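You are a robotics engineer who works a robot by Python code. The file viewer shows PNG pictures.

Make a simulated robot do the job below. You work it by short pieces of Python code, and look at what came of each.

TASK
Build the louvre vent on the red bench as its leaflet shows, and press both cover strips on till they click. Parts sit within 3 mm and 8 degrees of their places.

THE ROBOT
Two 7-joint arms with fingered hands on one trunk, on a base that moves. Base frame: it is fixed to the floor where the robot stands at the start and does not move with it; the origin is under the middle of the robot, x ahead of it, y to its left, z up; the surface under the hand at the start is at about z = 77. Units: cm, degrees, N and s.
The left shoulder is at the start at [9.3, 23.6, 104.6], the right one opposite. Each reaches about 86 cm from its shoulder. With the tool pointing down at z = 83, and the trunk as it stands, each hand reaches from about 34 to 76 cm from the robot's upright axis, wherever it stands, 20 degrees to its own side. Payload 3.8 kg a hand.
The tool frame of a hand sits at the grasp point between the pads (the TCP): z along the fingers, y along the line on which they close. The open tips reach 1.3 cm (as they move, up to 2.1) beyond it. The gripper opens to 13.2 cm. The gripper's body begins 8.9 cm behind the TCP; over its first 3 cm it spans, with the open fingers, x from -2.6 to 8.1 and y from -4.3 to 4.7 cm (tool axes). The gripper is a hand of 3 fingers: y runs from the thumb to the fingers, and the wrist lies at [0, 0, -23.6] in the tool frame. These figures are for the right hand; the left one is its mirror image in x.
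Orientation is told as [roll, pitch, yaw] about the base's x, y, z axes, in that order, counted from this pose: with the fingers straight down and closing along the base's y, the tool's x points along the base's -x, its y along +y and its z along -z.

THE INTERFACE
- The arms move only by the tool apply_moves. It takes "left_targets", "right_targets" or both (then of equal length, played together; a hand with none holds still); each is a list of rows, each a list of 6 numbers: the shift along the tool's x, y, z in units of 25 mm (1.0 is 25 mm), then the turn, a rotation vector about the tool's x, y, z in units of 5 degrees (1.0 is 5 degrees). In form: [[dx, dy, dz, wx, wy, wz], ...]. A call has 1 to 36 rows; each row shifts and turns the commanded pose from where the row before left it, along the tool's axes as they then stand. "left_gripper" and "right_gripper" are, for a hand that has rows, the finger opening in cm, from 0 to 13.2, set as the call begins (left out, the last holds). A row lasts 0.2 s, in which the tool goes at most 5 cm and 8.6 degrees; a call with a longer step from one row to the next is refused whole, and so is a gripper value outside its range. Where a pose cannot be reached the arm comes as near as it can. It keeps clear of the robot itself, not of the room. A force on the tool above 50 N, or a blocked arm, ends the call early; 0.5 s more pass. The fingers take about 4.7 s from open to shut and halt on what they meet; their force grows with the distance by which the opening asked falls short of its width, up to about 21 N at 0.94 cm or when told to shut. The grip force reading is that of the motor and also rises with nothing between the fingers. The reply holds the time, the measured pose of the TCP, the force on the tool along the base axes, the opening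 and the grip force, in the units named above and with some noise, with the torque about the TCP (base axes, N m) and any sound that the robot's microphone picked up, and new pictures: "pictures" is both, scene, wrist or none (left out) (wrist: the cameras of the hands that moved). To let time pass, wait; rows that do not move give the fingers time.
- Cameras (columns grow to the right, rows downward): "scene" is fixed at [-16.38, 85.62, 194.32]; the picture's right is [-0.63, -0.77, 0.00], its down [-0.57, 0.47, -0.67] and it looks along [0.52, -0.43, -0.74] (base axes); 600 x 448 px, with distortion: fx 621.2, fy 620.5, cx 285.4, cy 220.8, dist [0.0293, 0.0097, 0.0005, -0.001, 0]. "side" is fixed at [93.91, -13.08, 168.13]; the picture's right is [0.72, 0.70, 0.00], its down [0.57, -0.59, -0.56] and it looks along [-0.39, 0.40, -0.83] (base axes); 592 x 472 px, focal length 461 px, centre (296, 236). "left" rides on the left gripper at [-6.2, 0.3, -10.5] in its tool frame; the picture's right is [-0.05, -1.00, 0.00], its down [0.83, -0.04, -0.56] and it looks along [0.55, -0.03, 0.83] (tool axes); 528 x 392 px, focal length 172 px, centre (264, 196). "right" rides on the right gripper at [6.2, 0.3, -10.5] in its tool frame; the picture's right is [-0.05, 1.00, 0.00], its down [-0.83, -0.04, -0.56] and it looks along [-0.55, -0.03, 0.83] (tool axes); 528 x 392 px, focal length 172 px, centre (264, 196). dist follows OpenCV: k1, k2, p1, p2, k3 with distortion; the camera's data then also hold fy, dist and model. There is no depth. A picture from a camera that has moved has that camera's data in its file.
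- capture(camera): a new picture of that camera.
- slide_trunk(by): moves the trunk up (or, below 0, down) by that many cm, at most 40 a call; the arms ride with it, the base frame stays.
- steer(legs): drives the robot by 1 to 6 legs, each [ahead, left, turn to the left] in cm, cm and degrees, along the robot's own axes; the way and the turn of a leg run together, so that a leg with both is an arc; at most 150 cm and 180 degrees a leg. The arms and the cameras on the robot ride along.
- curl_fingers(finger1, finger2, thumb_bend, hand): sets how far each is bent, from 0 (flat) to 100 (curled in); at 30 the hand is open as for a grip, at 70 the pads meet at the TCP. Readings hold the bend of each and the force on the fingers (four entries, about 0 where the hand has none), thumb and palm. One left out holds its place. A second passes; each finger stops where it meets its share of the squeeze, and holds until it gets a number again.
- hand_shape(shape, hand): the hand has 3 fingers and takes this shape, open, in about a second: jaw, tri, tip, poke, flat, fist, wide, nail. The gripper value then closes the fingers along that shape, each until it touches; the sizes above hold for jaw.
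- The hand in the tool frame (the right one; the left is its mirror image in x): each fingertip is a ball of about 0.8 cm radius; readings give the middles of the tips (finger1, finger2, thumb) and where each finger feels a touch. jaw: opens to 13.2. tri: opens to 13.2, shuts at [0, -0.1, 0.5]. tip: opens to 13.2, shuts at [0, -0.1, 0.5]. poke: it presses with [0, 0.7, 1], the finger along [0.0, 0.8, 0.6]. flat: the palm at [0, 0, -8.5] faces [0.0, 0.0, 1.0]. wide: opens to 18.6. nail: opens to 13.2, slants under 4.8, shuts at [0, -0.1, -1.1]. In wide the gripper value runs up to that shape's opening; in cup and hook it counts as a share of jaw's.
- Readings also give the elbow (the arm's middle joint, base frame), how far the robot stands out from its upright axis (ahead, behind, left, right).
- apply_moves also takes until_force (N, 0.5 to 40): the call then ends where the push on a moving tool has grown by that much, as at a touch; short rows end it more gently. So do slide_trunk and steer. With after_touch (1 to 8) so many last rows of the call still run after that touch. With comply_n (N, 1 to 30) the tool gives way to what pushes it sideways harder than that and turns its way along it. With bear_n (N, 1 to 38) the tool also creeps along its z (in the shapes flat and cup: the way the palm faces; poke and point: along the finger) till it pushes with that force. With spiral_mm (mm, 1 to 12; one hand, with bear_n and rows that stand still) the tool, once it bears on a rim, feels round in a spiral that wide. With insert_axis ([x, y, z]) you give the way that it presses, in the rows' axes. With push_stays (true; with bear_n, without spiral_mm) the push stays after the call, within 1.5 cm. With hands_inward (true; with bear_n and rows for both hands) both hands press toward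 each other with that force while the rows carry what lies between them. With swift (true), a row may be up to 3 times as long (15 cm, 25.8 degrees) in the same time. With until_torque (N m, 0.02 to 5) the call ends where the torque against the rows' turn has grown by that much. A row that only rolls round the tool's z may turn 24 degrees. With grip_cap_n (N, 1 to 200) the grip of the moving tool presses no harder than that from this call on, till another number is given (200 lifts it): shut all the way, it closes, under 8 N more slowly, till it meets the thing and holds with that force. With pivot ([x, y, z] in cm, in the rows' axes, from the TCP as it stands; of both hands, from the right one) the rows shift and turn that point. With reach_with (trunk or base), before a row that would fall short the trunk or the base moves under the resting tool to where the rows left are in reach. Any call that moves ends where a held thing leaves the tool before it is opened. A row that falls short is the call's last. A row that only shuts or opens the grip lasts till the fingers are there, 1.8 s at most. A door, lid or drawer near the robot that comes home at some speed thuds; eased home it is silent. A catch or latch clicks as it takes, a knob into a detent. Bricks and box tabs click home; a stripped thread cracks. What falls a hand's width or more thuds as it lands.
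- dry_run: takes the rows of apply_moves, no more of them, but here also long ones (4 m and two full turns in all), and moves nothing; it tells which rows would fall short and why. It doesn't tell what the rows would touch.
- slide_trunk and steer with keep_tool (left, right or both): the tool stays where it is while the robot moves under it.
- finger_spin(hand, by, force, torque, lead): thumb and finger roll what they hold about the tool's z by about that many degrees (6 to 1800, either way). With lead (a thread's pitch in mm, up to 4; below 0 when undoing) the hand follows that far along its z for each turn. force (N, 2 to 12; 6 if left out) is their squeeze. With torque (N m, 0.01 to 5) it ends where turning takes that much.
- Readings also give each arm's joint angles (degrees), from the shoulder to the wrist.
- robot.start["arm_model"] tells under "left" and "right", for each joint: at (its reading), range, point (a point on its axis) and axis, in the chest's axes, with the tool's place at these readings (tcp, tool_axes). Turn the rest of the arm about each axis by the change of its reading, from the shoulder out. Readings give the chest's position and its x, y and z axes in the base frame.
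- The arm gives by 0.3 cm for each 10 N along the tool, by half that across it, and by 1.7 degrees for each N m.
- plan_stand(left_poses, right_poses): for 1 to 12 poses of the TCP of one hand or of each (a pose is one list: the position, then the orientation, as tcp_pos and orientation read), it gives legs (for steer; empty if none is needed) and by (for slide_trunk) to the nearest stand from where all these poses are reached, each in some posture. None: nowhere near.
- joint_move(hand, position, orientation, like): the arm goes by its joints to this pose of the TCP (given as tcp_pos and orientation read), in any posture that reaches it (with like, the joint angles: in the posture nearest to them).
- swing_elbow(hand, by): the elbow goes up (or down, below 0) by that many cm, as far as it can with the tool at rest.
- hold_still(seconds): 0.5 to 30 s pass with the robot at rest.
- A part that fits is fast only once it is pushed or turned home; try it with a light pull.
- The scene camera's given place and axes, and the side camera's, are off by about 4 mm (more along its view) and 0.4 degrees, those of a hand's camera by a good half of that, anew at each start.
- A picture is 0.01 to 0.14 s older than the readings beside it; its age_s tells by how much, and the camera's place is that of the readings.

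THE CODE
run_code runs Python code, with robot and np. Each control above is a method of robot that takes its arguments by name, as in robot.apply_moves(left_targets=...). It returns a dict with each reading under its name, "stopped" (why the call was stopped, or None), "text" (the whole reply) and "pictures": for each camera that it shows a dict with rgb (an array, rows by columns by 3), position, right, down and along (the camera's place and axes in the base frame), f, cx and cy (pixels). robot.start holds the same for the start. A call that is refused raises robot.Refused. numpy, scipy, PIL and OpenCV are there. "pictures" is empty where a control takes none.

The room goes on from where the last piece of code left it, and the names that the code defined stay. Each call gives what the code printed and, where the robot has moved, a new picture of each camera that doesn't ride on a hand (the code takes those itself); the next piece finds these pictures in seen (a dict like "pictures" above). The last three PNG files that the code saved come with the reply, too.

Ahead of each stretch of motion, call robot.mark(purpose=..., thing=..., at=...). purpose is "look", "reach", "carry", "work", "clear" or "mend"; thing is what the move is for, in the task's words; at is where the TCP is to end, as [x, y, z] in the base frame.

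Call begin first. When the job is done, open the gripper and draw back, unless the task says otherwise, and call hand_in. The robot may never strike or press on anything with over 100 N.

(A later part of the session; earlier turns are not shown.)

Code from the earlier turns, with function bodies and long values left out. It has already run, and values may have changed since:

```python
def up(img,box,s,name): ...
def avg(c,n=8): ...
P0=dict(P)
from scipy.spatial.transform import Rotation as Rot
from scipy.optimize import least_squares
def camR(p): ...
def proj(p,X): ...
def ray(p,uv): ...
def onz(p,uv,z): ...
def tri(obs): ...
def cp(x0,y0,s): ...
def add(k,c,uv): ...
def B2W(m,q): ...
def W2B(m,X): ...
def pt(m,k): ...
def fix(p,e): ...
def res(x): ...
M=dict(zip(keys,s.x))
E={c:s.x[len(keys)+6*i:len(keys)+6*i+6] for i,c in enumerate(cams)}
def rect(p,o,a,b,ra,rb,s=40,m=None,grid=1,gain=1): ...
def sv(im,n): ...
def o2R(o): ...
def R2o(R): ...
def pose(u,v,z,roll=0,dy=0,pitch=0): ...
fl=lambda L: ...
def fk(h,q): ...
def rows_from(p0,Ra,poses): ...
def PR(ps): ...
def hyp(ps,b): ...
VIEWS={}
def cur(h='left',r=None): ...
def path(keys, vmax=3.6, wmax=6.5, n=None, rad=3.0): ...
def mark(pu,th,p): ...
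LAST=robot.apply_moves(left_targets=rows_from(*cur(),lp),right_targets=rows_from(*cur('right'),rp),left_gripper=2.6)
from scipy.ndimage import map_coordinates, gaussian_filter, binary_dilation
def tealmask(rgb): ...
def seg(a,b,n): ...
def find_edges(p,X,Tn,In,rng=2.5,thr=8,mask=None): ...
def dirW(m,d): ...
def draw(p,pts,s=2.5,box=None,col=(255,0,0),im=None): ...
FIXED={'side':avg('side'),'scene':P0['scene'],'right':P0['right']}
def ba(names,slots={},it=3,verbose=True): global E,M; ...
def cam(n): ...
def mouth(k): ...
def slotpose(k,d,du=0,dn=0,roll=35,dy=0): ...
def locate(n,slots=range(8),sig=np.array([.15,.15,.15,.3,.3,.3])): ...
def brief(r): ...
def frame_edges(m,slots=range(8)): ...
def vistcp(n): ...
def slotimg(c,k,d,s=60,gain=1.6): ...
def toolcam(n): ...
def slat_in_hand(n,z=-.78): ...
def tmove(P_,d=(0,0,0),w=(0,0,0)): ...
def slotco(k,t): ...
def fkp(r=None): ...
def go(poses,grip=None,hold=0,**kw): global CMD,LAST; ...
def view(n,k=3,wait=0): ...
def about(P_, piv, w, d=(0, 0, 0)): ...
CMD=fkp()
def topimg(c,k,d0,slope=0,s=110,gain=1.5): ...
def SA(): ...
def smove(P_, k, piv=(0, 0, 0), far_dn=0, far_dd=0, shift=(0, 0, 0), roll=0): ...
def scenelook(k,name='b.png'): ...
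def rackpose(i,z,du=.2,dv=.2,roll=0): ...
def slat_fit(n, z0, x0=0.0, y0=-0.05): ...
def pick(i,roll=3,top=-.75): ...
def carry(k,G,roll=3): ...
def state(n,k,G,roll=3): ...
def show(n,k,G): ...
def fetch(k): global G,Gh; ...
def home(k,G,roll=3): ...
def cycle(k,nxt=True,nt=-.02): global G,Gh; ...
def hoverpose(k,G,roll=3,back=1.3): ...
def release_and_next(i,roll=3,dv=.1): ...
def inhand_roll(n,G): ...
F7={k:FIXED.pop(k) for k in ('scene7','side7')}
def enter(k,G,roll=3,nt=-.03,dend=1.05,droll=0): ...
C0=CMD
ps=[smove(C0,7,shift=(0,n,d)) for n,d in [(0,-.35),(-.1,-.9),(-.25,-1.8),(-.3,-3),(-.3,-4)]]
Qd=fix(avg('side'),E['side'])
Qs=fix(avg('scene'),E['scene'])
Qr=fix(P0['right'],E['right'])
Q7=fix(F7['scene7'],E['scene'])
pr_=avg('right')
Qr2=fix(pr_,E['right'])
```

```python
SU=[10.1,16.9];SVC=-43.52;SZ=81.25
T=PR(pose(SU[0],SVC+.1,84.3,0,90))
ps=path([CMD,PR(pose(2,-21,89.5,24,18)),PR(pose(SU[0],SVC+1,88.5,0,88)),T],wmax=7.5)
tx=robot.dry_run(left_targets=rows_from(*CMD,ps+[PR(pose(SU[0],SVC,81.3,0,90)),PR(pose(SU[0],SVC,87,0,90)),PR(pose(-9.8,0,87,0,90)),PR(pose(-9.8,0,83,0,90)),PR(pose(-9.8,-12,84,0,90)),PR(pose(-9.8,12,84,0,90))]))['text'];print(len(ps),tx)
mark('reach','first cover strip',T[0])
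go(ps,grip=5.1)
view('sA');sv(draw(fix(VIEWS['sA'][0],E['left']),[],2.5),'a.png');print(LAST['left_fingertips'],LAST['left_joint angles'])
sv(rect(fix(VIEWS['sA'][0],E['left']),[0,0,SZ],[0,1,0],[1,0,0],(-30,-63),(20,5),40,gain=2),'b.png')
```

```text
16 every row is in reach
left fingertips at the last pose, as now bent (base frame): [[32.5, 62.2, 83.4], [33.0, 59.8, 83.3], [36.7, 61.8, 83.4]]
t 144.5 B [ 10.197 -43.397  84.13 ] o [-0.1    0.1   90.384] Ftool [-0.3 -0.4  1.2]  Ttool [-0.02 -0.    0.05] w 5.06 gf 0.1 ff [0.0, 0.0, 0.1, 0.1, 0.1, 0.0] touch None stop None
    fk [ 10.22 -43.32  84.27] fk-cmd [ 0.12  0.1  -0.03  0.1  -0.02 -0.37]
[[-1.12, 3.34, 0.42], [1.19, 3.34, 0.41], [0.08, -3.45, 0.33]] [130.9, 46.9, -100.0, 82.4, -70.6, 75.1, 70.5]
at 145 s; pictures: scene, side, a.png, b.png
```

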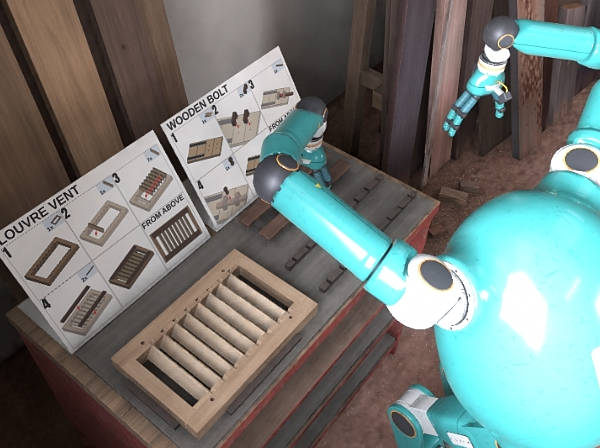

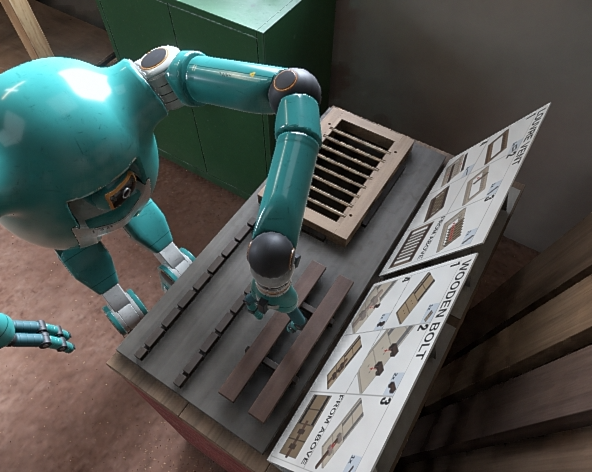

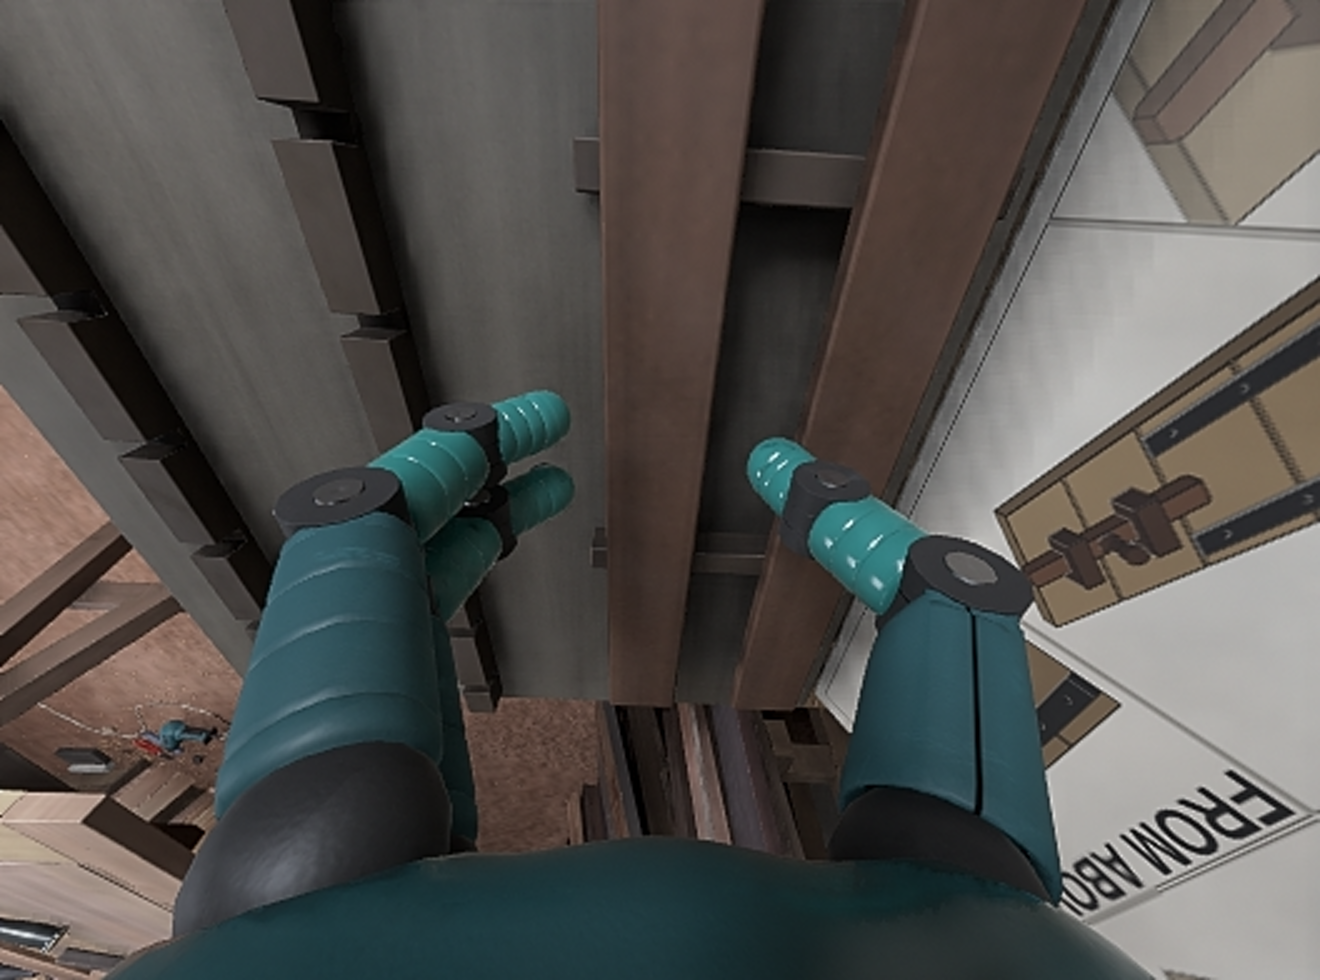

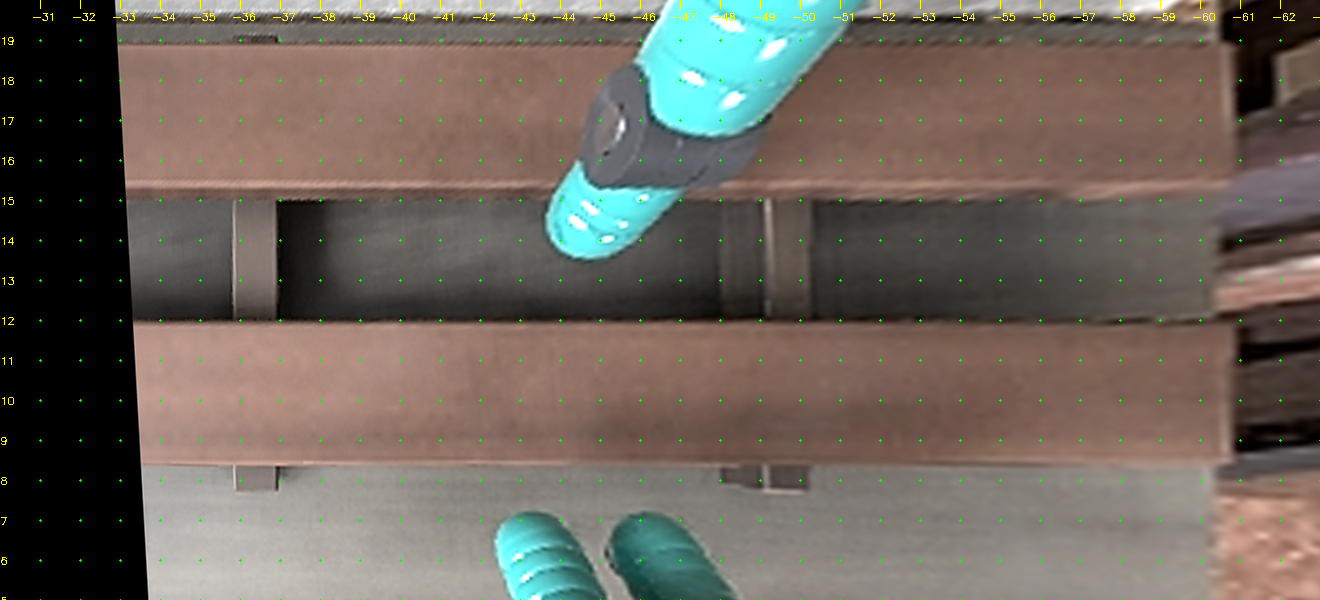

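```python
def strip_fit(n,z0,y0=0.):
    c=toolcam(n);f=c['rgb'].astype(float);g=f[...,0];z=z0;out=[]
    for xa,xb in [(-8.3,-6),(-5.5,-3),(5,8),(9,12),(12.5,15.5)]:
        xs=np.linspace(xa,xb,16);ys=np.arange(-2.5,2.501,.01)+y0
        X=np.stack(np.broadcast_arrays(xs[:,None],ys[None,:],z),-1);q=proj(c,X)-.5
        pr=np.stack([np.median(map_coordinates(f[...,j],[q[...,1],q[...,0]],order=3,mode='nearest'),0) for j in range(3)],1)
        d=np.zeros(len(ys));d[4:-4]=np.linalg.norm(pr[8:]-pr[:-8],axis=1)
        a=ys[40+d[40:100].argmax()];b=ys[400+d[400:460].argmax()];out.append((xs.mean(),(a+b)/2,b-a))
    out=np.array(out);print(n,'x,y,width',out.round(3).tolist());return out
def toolimg(n,z,gain=2,s=45):
    m=dict(cx=0,cy=0,yaw=0);return rect(toolcam(n),[0,0,z],[1,0,0],[0,1,0],(-10,19),(-4,4),s,m=m,gain=gain)
strip_fit('sA',2.87)
T=tmove(CMD,(0,.06,2.9),(0,0,.3))
mark('reach','first cover strip',T[0])
go(path([CMD,T],vmax=1.6),grip=4.6)
view('sA1');strip_fit('sA1',0)
sv(np.vstack([toolimg('sA',2.87),toolimg('sA',3.67),toolimg('sA1',0),toolimg('sA1',.8)]),'a.png');print(LAST['left_fingertips'])
```

```text
sA x,y,width [[-7.15, 0.005, 3.55], [-4.25, -0.02, 3.44], [6.5, 0.13, 3.58], [10.5, 0.155, 3.55], [14.0, 0.07, 3.26]]
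t 145.8 B [ 10.226 -43.403  81.24 ] o [-0.1    0.    90.284] Ftool [0.4 0.5 0.2]  Ttool [0.01 0.01 0.01] w 4.65 gf 0.0 ff [0.0, 0.1, 0.0, 0.0, 0.1, 0.0] touch None stop None
    fk [ 10.17 -43.34  81.33] fk-cmd [ 0.13  0.08 -0.07  0.11 -0.11 -0.55]
sA1 x,y,width [[-7.15, -0.01, 3.56], [-4.25, -0.035, 3.43], [6.5, 0.085, 3.55], [10.5, 0.11, 3.46], [14.0, 0.085, 3.65]]
[[-1.23, 3.08, 0.5], [1.28, 3.08, 0.48], [0.03, -3.13, 0.44]]
at 146 s; pictures: scene, side, a.png
```

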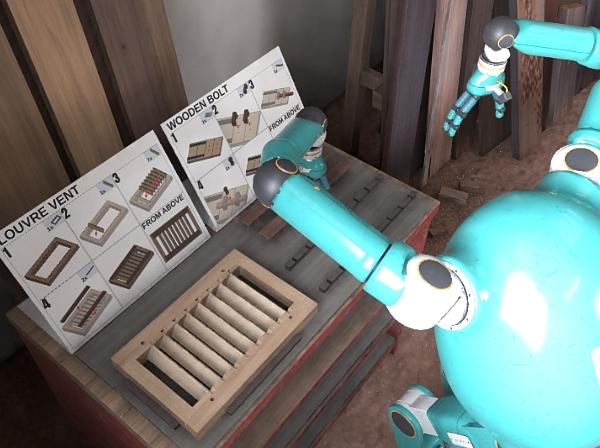

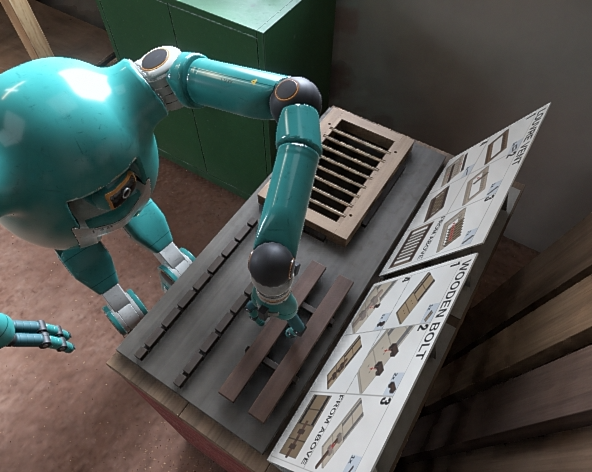

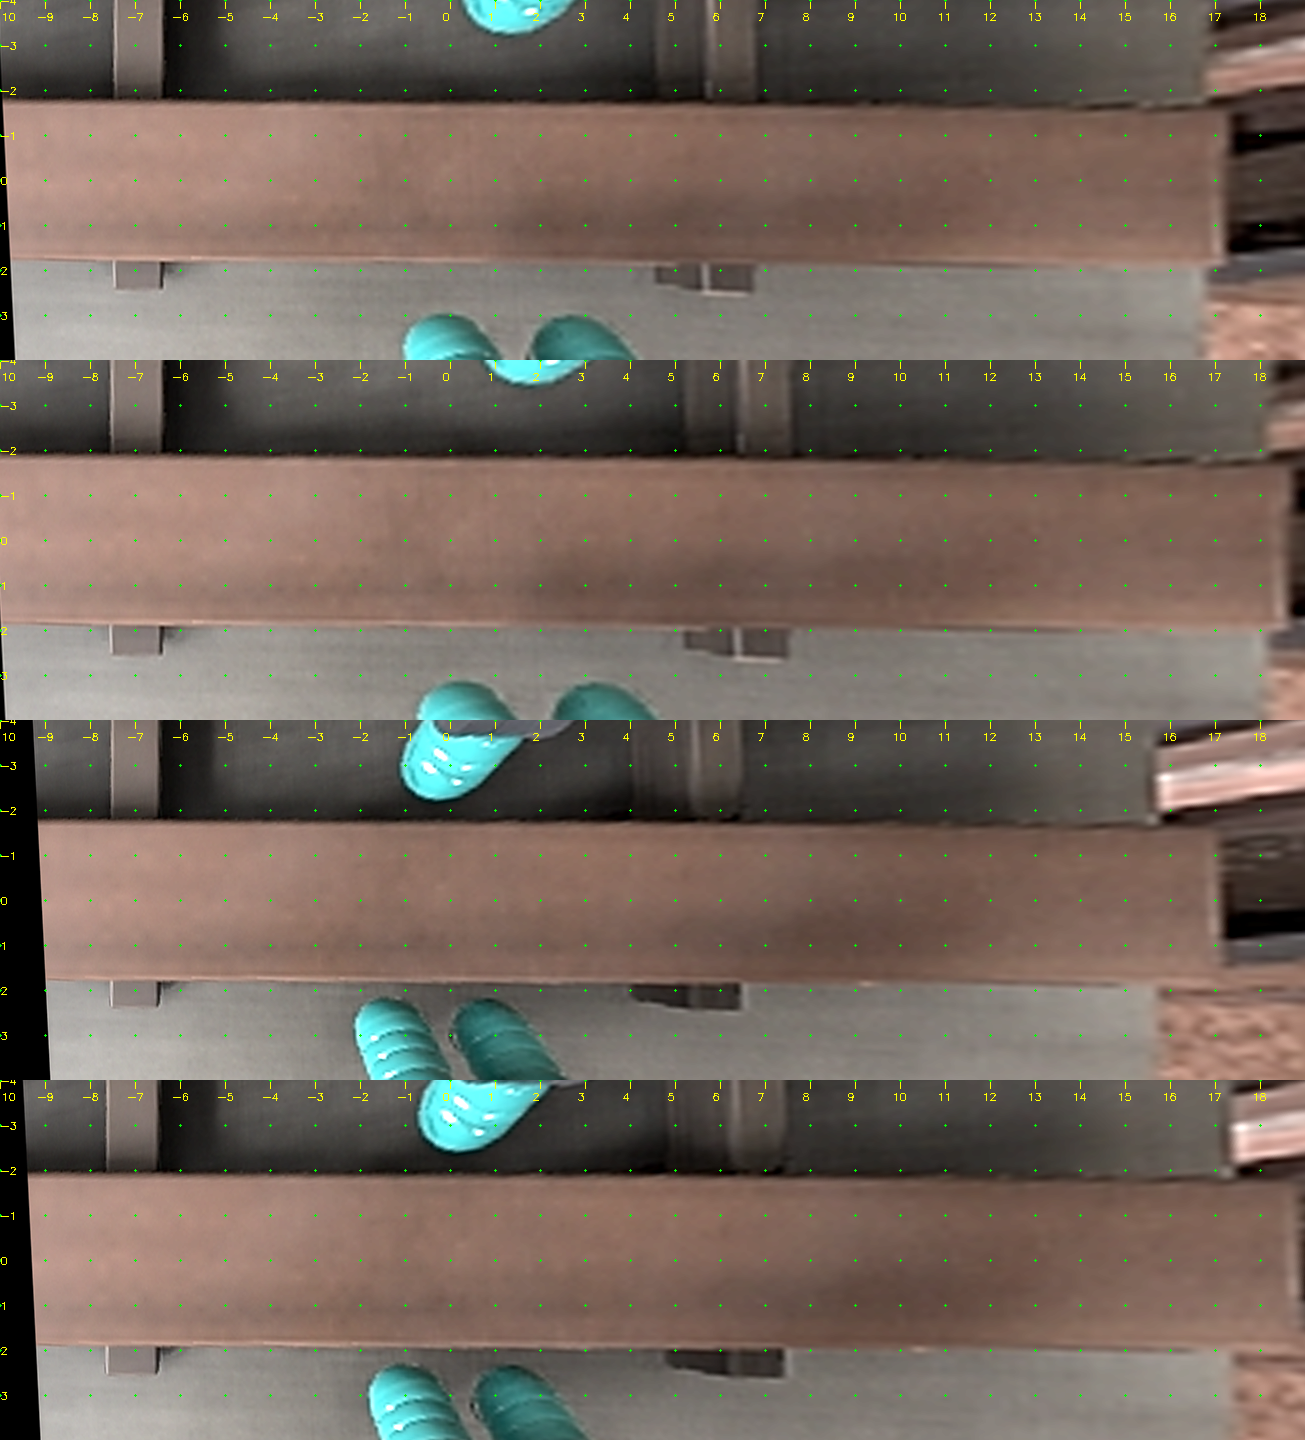

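```python
go([],grip=0,hold=1,grip_cap_n=12)
view('gA');strip_fit('gA',0)
p,R=CMD
mark('carry','first cover strip',p+[0,0,2.2])
go([(p+[0,0,z],R) for z in (.25,.7,1.4,2.2)])
view('lA');strip_fit('lA',0)
sv(np.vstack([toolimg('sA1',0),toolimg('gA',0),toolimg('lA',0)]),'a.png');print(LAST['left_fingertips'])
Qr2=fix(avg('right'),E['right']);Qd=fix(avg('side'),E['side'])
sv(np.vstack([rect(Qr2,[10.1,0,0],[0,1,0],[0,0,1],(-24,-63),(87,78),35,gain=2),rect(Qd,[0,0,83.45],[0,1,0],[1,0,0],(-24,-63),(20,7),35,gain=2)]),'b.png')
```

```text
t 147.0 B [ 10.24  -43.385  81.21 ] o [-0.1    0.    90.284] Ftool [0.1 0.2 0. ] mean Ttool [ 0.   -0.02 -0.03] w 3.19 gf 12.2 ff [6.0, 5.6, 0.0, 0.0, 11.5, 0.1] touch [[-1.14, 1.88, 0.42], [1.16, 1.76, 0.58], [-0.05, -1.83, 0.4]] stop None
    fk [ 10.2  -43.38  81.32] fk-cmd [ 0.16  0.04 -0.08  0.14 -0.01 -0.55]
gA x,y,width [[-7.15, -0.06, 3.58], [-4.25, -0.035, 3.57], [6.5, -0.035, 3.51], [10.5, 0.055, 3.55], [14.0, 0.01, 3.36]]
t 148.4 B [ 10.239 -43.538  83.48 ] o [-0.1   -0.1   90.384] Ftool [-0.2 -0.1  0.8]  Ttool [ 0.02 -0.01 -0.  ] w 3.18 gf 12.2 ff [5.8, 5.8, 0.1, 0.0, 11.6, 0.1] touch [[-1.07, 1.82, 0.51], [1.13, 1.8, 0.45], [-0.03, -1.85, 0.38]] stop None
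    fk [ 10.16 -43.36  83.49] fk-cmd [ 0.12  0.06 -0.11  0.09 -0.02 -0.67]
lA x,y,width [[-7.15, -0.03, 3.62], [-4.25, -0.07, 3.44], [6.5, 0.035, 3.53], [10.5, 0.005, 3.65], [14.0, -0.055, 3.49]]
[[-1.2, 2.44, 0.46], [1.23, 2.38, 0.46], [0.09, -2.42, 0.37]]
at 148 s; pictures: scene, side, a.png, b.png
```

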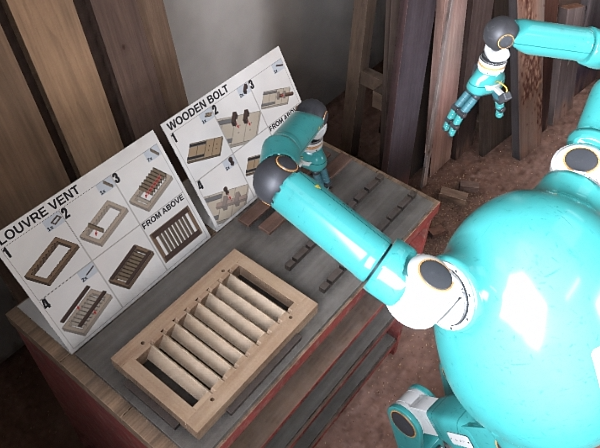

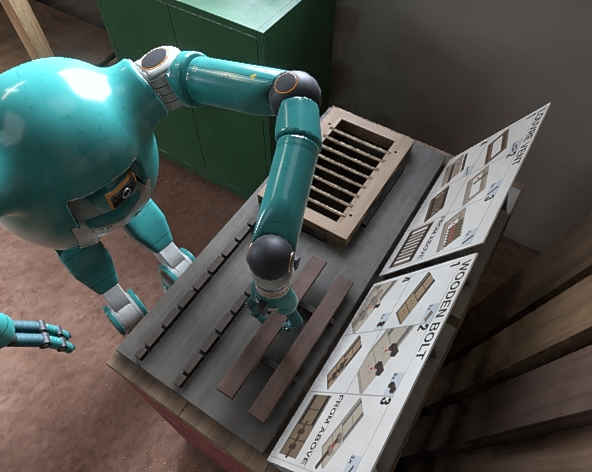

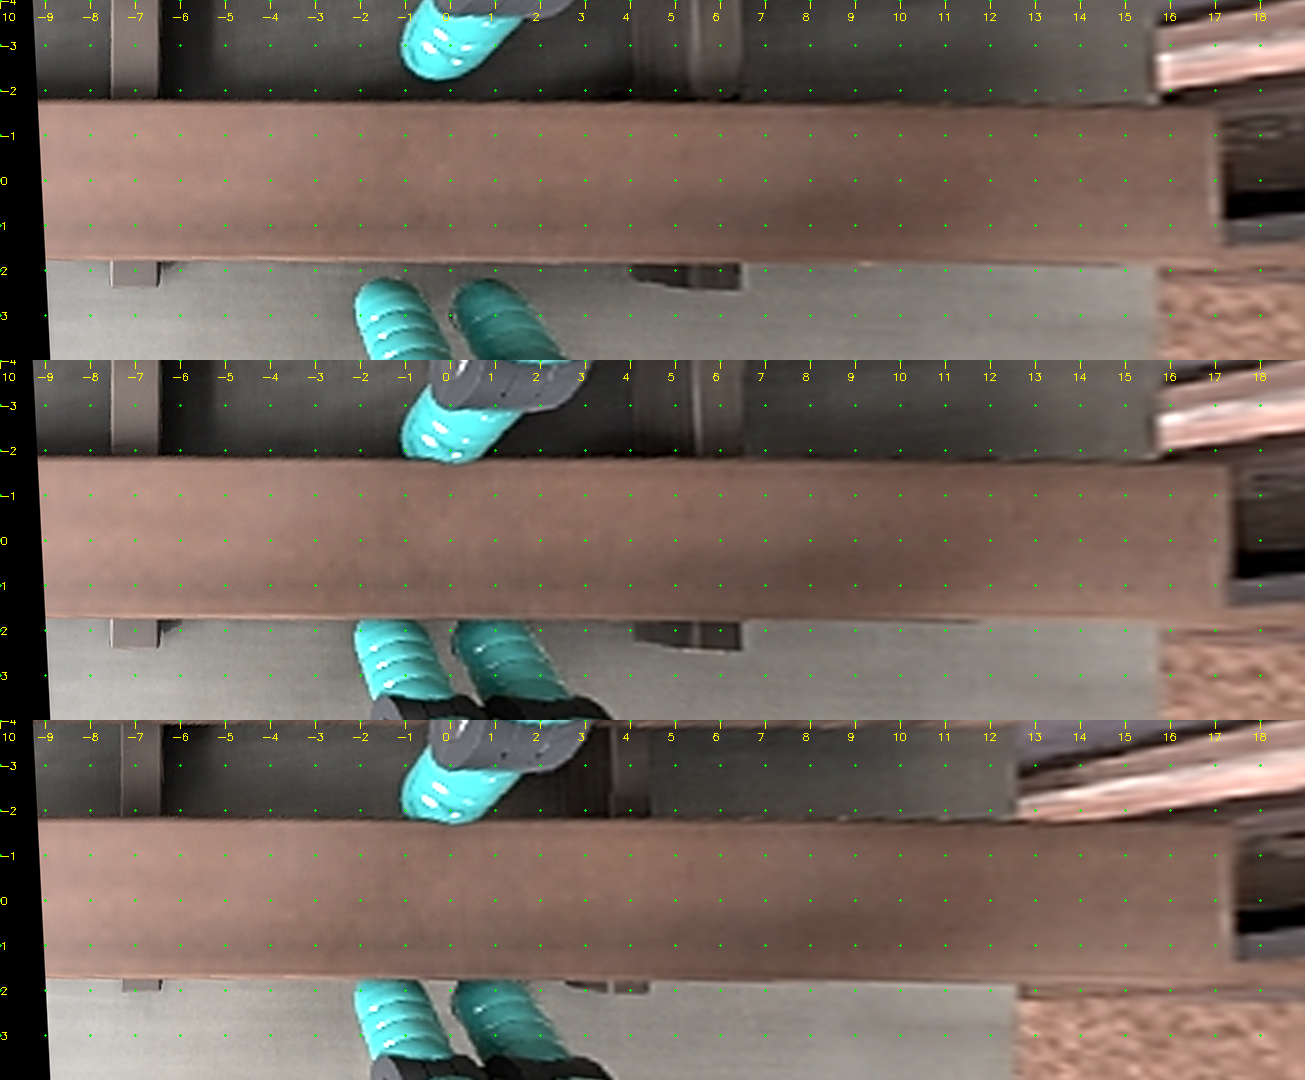

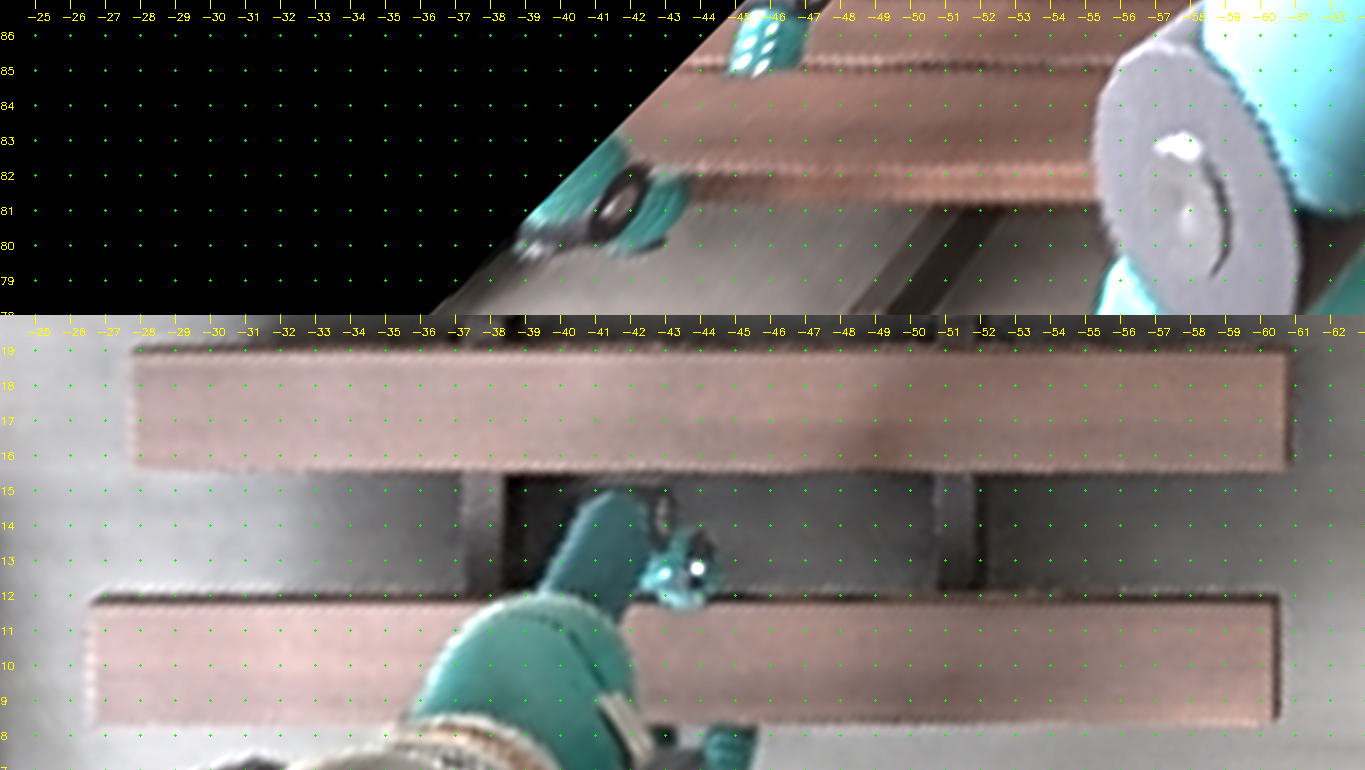

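```python
T=PR(pose(-9.85,-.05,85.2,0,90))
ps=path([CMD,PR(pose(10,-42.5,87.5,0,90)),PR(pose(-9.85,-.05,87.5,0,90)),(T[0]+[0,0,.25],T[1])])+[T]
tx=robot.dry_run(left_targets=rows_from(*CMD,ps+[PR(pose(-9.8,0,83,0,90))]))['text'];print(len(ps),tx)
assert tx.startswith('every')
mark('carry','first cover strip',T[0])
go(ps);print(LAST['left_joint angles'])
view('hA');strip_fit('hA',0)
sv(draw(fix(VIEWS['hA'][0],E['left']),[],2.5),'a.png')
Qs=fix(avg('scene'),E['scene']);Qd=fix(avg('side'),E['side'])
sv(np.vstack([rect(c,[0,0,fkp()[0][2]-.03],[0,1,0],[1,0,0],(20,-20),(-5,-14),35,gain=1.6) for c in (Qs,Qd)]),'b.png')
sv(np.vstack([toolimg('lA',0),toolimg('hA',0)]),'c.png')
```

```text
18 every row is in reach
left fingertips at the last pose, as now bent (base frame): [[34.4, 50.3, 82.4], [34.9, 48.0, 82.4], [39.3, 50.1, 82.5]]
t 152.5 B [-10.025  -0.088  85.19 ] o [-0.1   -0.1   90.384] Ftool [ 0.5 -1.1  1.7]  Ttool [-0.01 -0.01  0.04] w 3.18 gf 12.5 ff [5.8, 5.9, 0.0, 0.1, 11.6, 0.0] touch [[-1.12, 1.88, 0.46], [1.16, 1.8, 0.51], [-0.04, -1.86, 0.38]] stop None
    fk [-10.01  -0.17  85.19] fk-cmd [-0.16 -0.12 -0.01  0.08  0.07 -0.3 ]
[133.0, 138.3, -106.1, 134.1, -83.7, 87.3, 34.0]
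hA x,y,width [[-7.15, -0.04, 3.54], [-4.25, -0.015, 3.53], [6.5, 0.045, 3.53], [10.5, 0.075, 3.53], [14.0, 0.005, 3.59]]
at 153 s; pictures: scene, side, a.png, b.png, c.png
```

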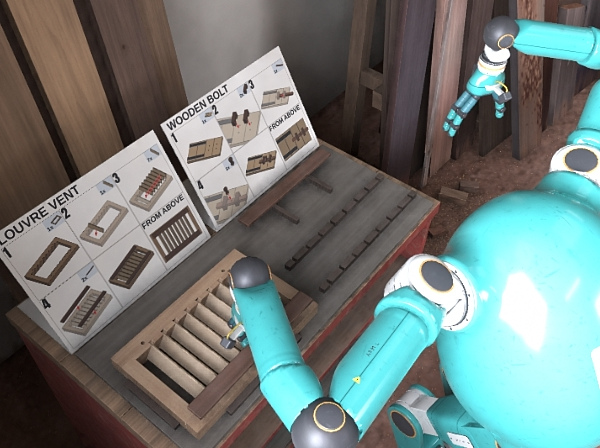

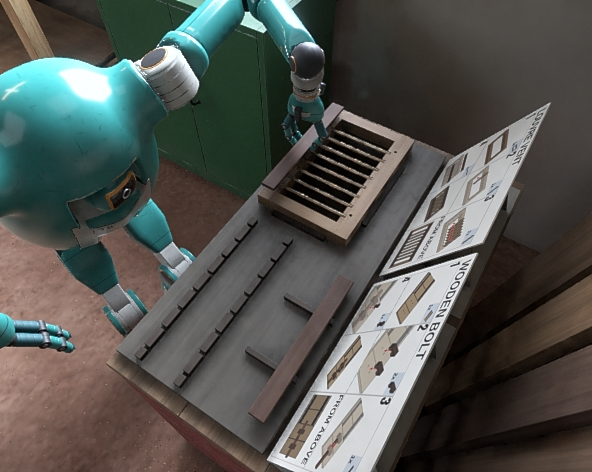

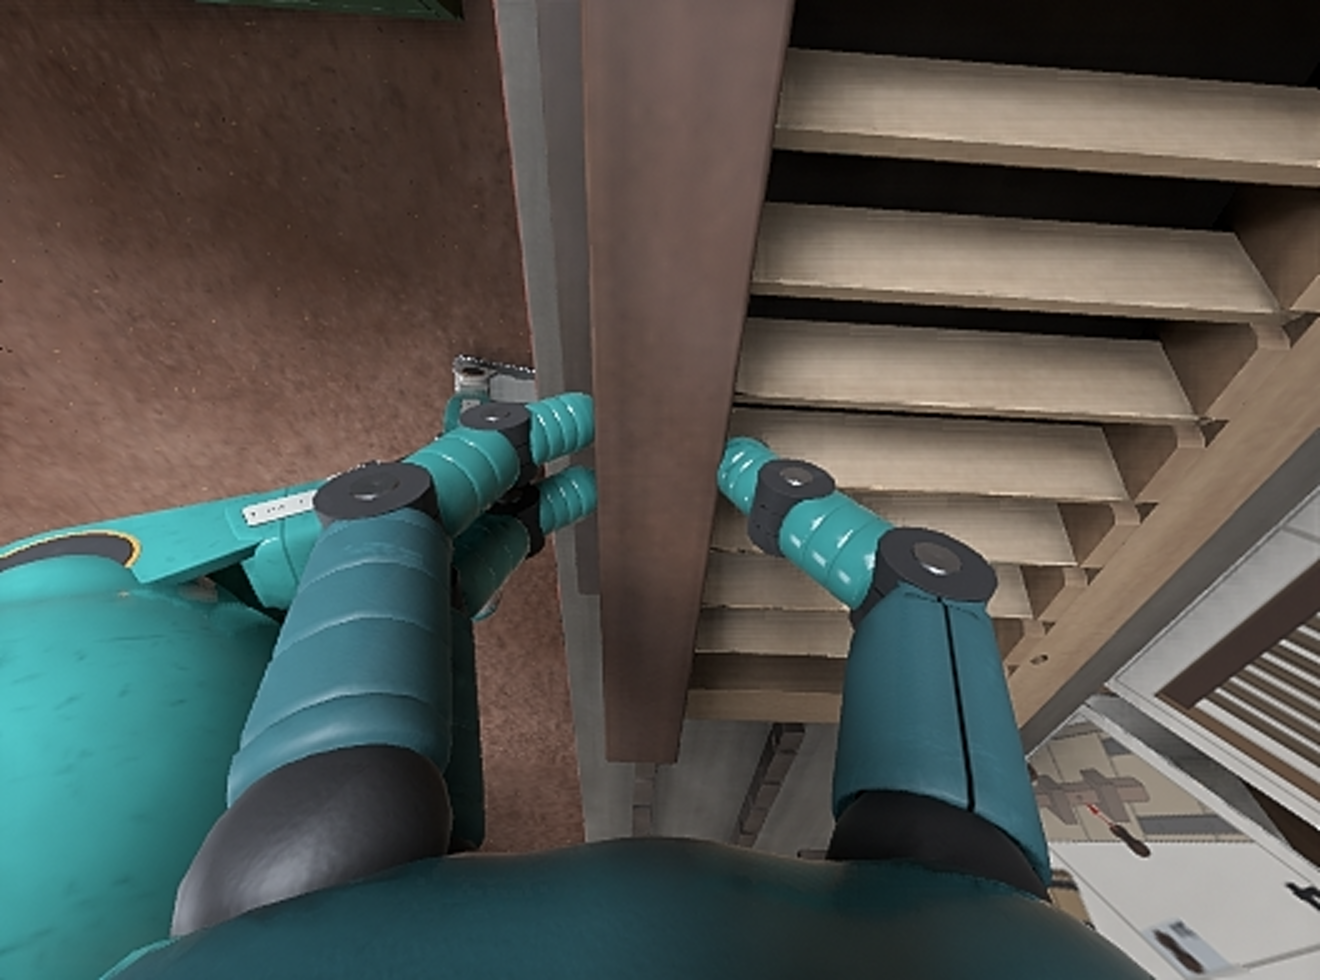

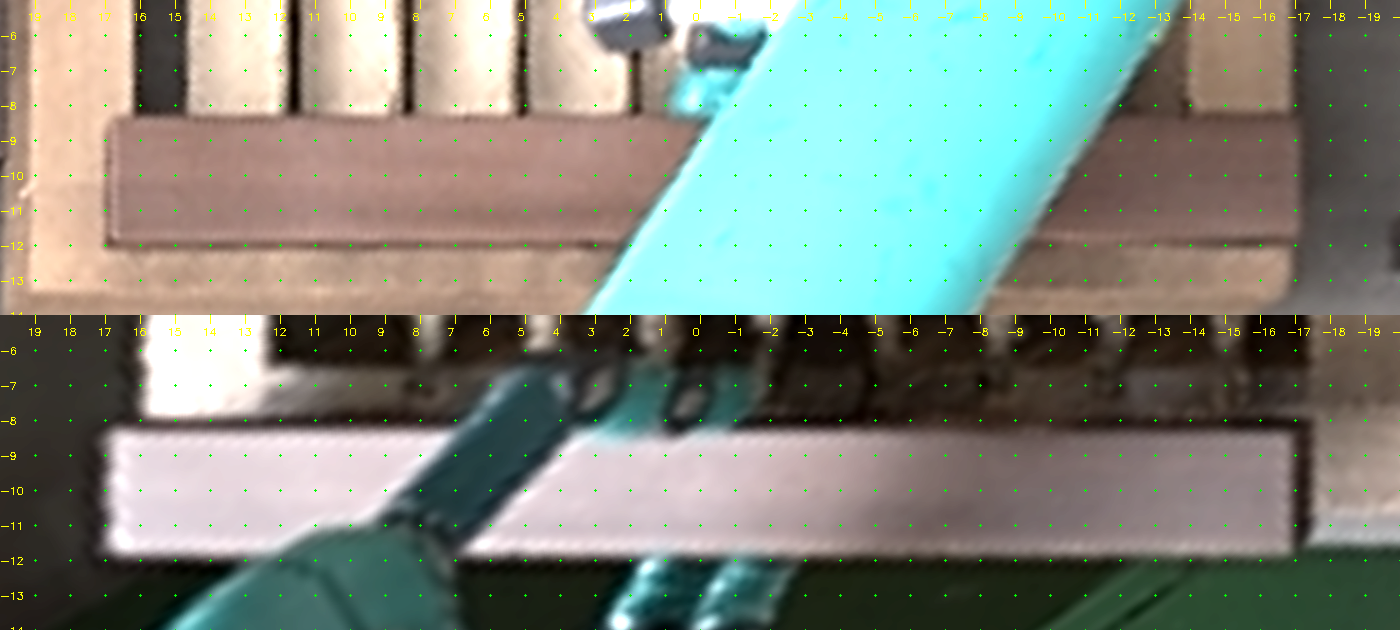

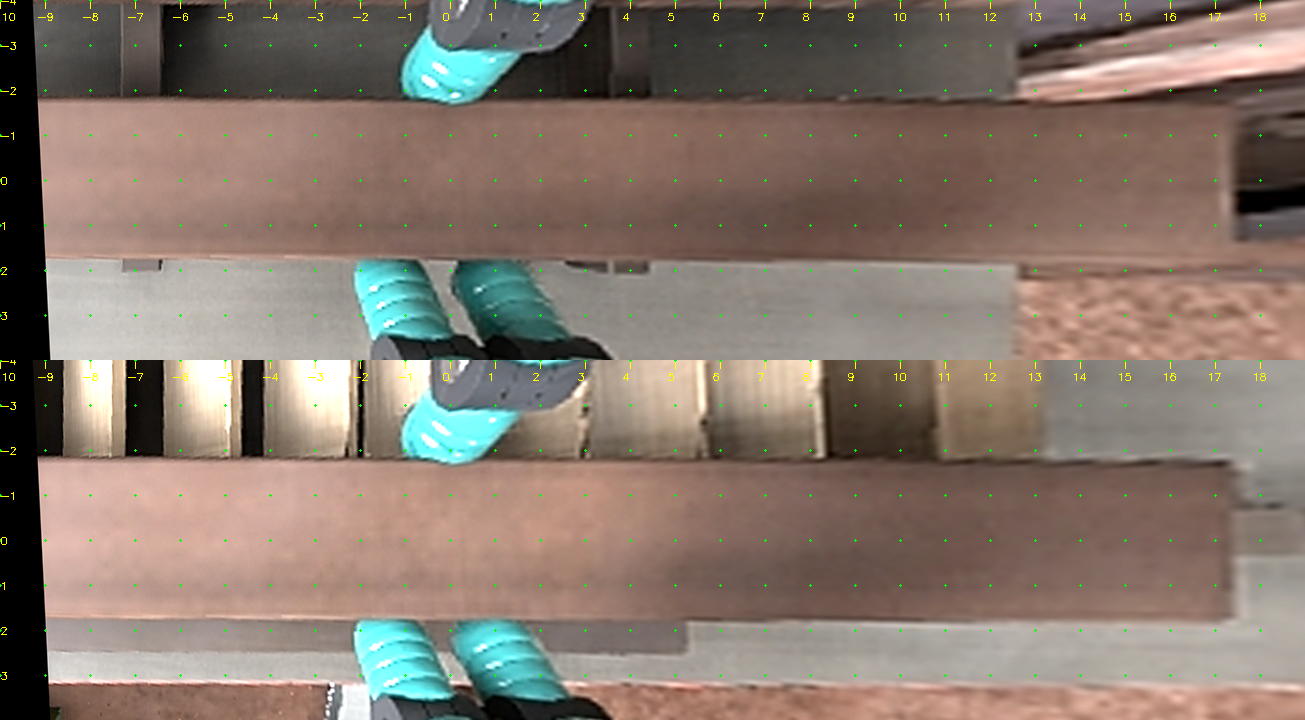

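```python
def find_abs(p,X,Tn,rng=1.5,thr=10):
    f=p['rgb'].astype(float);mask=tealmask(p['rgb'])
    uv=proj(p,X);t=proj(p,X+.01*Tn)-uv;t/=np.linalg.norm(t,axis=1)[:,None];n=np.stack([-t[:,1],t[:,0]],1)
    H,W=mask.shape;ok=(uv[:,0]>3)&(uv[:,0]<W-3)&(uv[:,1]>2)&(uv[:,1]<H-3);ok[ok]&=~mask[uv[ok,1].astype(int),uv[ok,0].astype(int)]
    s=np.arange(-rng-.5,rng+.51,.05);pr=0
    for dt in (-1,0,1):
        q=uv[:,None,:]+s[None,:,None]*n[:,None,:]+dt*t[:,None,:]-.5
        pr=pr+np.stack([map_coordinates(f[...,j],[q[...,1],q[...,0]],order=3,mode='nearest') for j in range(3)],-1)/3
    d=np.linalg.norm(pr[:,20:]-pr[:,:-20],axis=-1);ss=s[10:-10];i=d.argmax(1);ok&=(d.max(1)>thr)&(i>0)&(i<len(ss)-1)
    return uv+ss[i][:,None]*n,n,ok
def frame_shift(cs):
    X,Tn,In=frame_edges(M,[]);x=np.zeros(3)
    def mm(x): m=dict(M);m['cx'],m['cy']=B2W(M,[x[0],x[1],0])[:2];m['yaw']+=x[2];return m
    ob=[find_edges(c,B2W(M,X),dirW(M,Tn),dirW(M,In),rng=1.5) for c in cs]
    s=least_squares(lambda x:np.concatenate([np.sum((proj(c,B2W(mm(x),X[ok]))-uv[ok])*n[ok],1) for c,(uv,n,ok) in zip(cs,ob)]),x,loss='cauchy',f_scale=.3);return s.x
def strip_pts(x,c):
    u,v,z,yaw,pit=x;cb=W2B(M,c['position']);P_=[];T_=[];I_=[]
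    for s in (1,-1):
        for a,b,n,inn in [([s*1.76,-16,-.04],[s*1.76,16,-.04],50,[-s,0,0]),([-1.3,s*16.96,-.04],[1.3,s*16.96,-.04],10,[0,-s,0])]:
            p,t=seg(a,b,n)
            facing=(cb-[u,v,z]-p.mean(0))@inn<0
            if facing: p=p-[0,0,.72]
            P_.append(p);T_.append(t)
    P_=np.vstack(P_);Rr=Rot.from_euler('xz',[pit,yaw],degrees=True).as_matrix()
    return B2W(M,P_@Rr.T+[u,v,z]),dirW(M,np.vstack(T_))
def fit_strip(cs,x0,sig=(1,1,.15,3,.5)):
    x=np.array(x0,float)
    for rg in (1.5,1,.8):
        ob=[find_abs(c,*strip_pts(x,c),rng=rg) for c in cs]
        def res(x):
            d=np.concatenate([np.sum((proj(c,strip_pts(x,c)[0][ok])-uv[ok])*n[ok],1) for c,(uv,n,ok) in zip(cs,ob)])/.3
            return np.r_[np.sign(d)*np.sqrt(np.log1p(d*d))*.6,(x-x0)/np.array(sig)]
        s=least_squares(res,x);x=s.x
    print('strip u,v,ztop,yaw,pitch',x,'sd',np.sqrt(np.diag(np.linalg.inv(s.jac.T@s.jac))),[o[2].sum() for o in ob]);return x,ob
print('frame then',frame_shift([fix(FIXED['scene'],E['scene'])]),frame_shift([fix(FIXED['side'],E['side'])]))
print('frame now',frame_shift([Qs]),frame_shift([Qd]))
x0=[-10.05,-.1,85.2,0,0]
xs_,ob=fit_strip([Qs,Qd],x0);fit_strip([Qs],x0,(1,1,.01,3,.01));fit_strip([Qd],x0,(1,1,.01,3,.01))
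sv(np.hstack([draw(Qs,ob[0][0][ob[0][2]],6,(180,285,320,425)),draw(Qd,ob[1][0][ob[1][2]],6,(250,80,360,220))]),'a.png')
e,uv=locate('hA',[]);t,R=vistcp('hA');print(e,len(uv),W2B(M,t),R2o(R)-[0,0,M['yaw']],R2o(fkp()[1])-[0,0,M['yaw']])
sv(rect(fix(VIEWS['hA'][0],E['left']),[0,0,M['zt']],[0,1,0],[1,0,0],(11,-20),(13,-15),40,gain=1.5),'b.png')
```

```text
frame then [-0.016 -0.013 -0.038] [ 0.008 -0.002 -0.024]
frame now [ 0.038 -0.075 -0.085] [ 0.063 -0.028 -0.044]
strip u,v,ztop,yaw,pitch [-10.075  -0.097  85.256   0.082  -0.134] sd [0.019 0.02  0.028 0.104 0.112] [np.int64(74), np.int64(37)]
strip u,v,ztop,yaw,pitch [-10.052  -0.12   85.201   0.198  -0.   ] sd [0.023 0.026 0.01  0.114 0.01 ] [np.int64(74)]
strip u,v,ztop,yaw,pitch [-10.088  -0.046  85.2    -0.24   -0.   ] sd [0.035 0.04  0.01  0.203 0.01 ] [np.int64(38)]
[-0.012 -0.061  0.137  0.052  0.272  0.059] 46 [-10.048  -0.19   85.043] [ 0.089  0.055 90.298] [-0.083  0.067 90.3  ]
at 153 s; pictures: a.png, b.png
```

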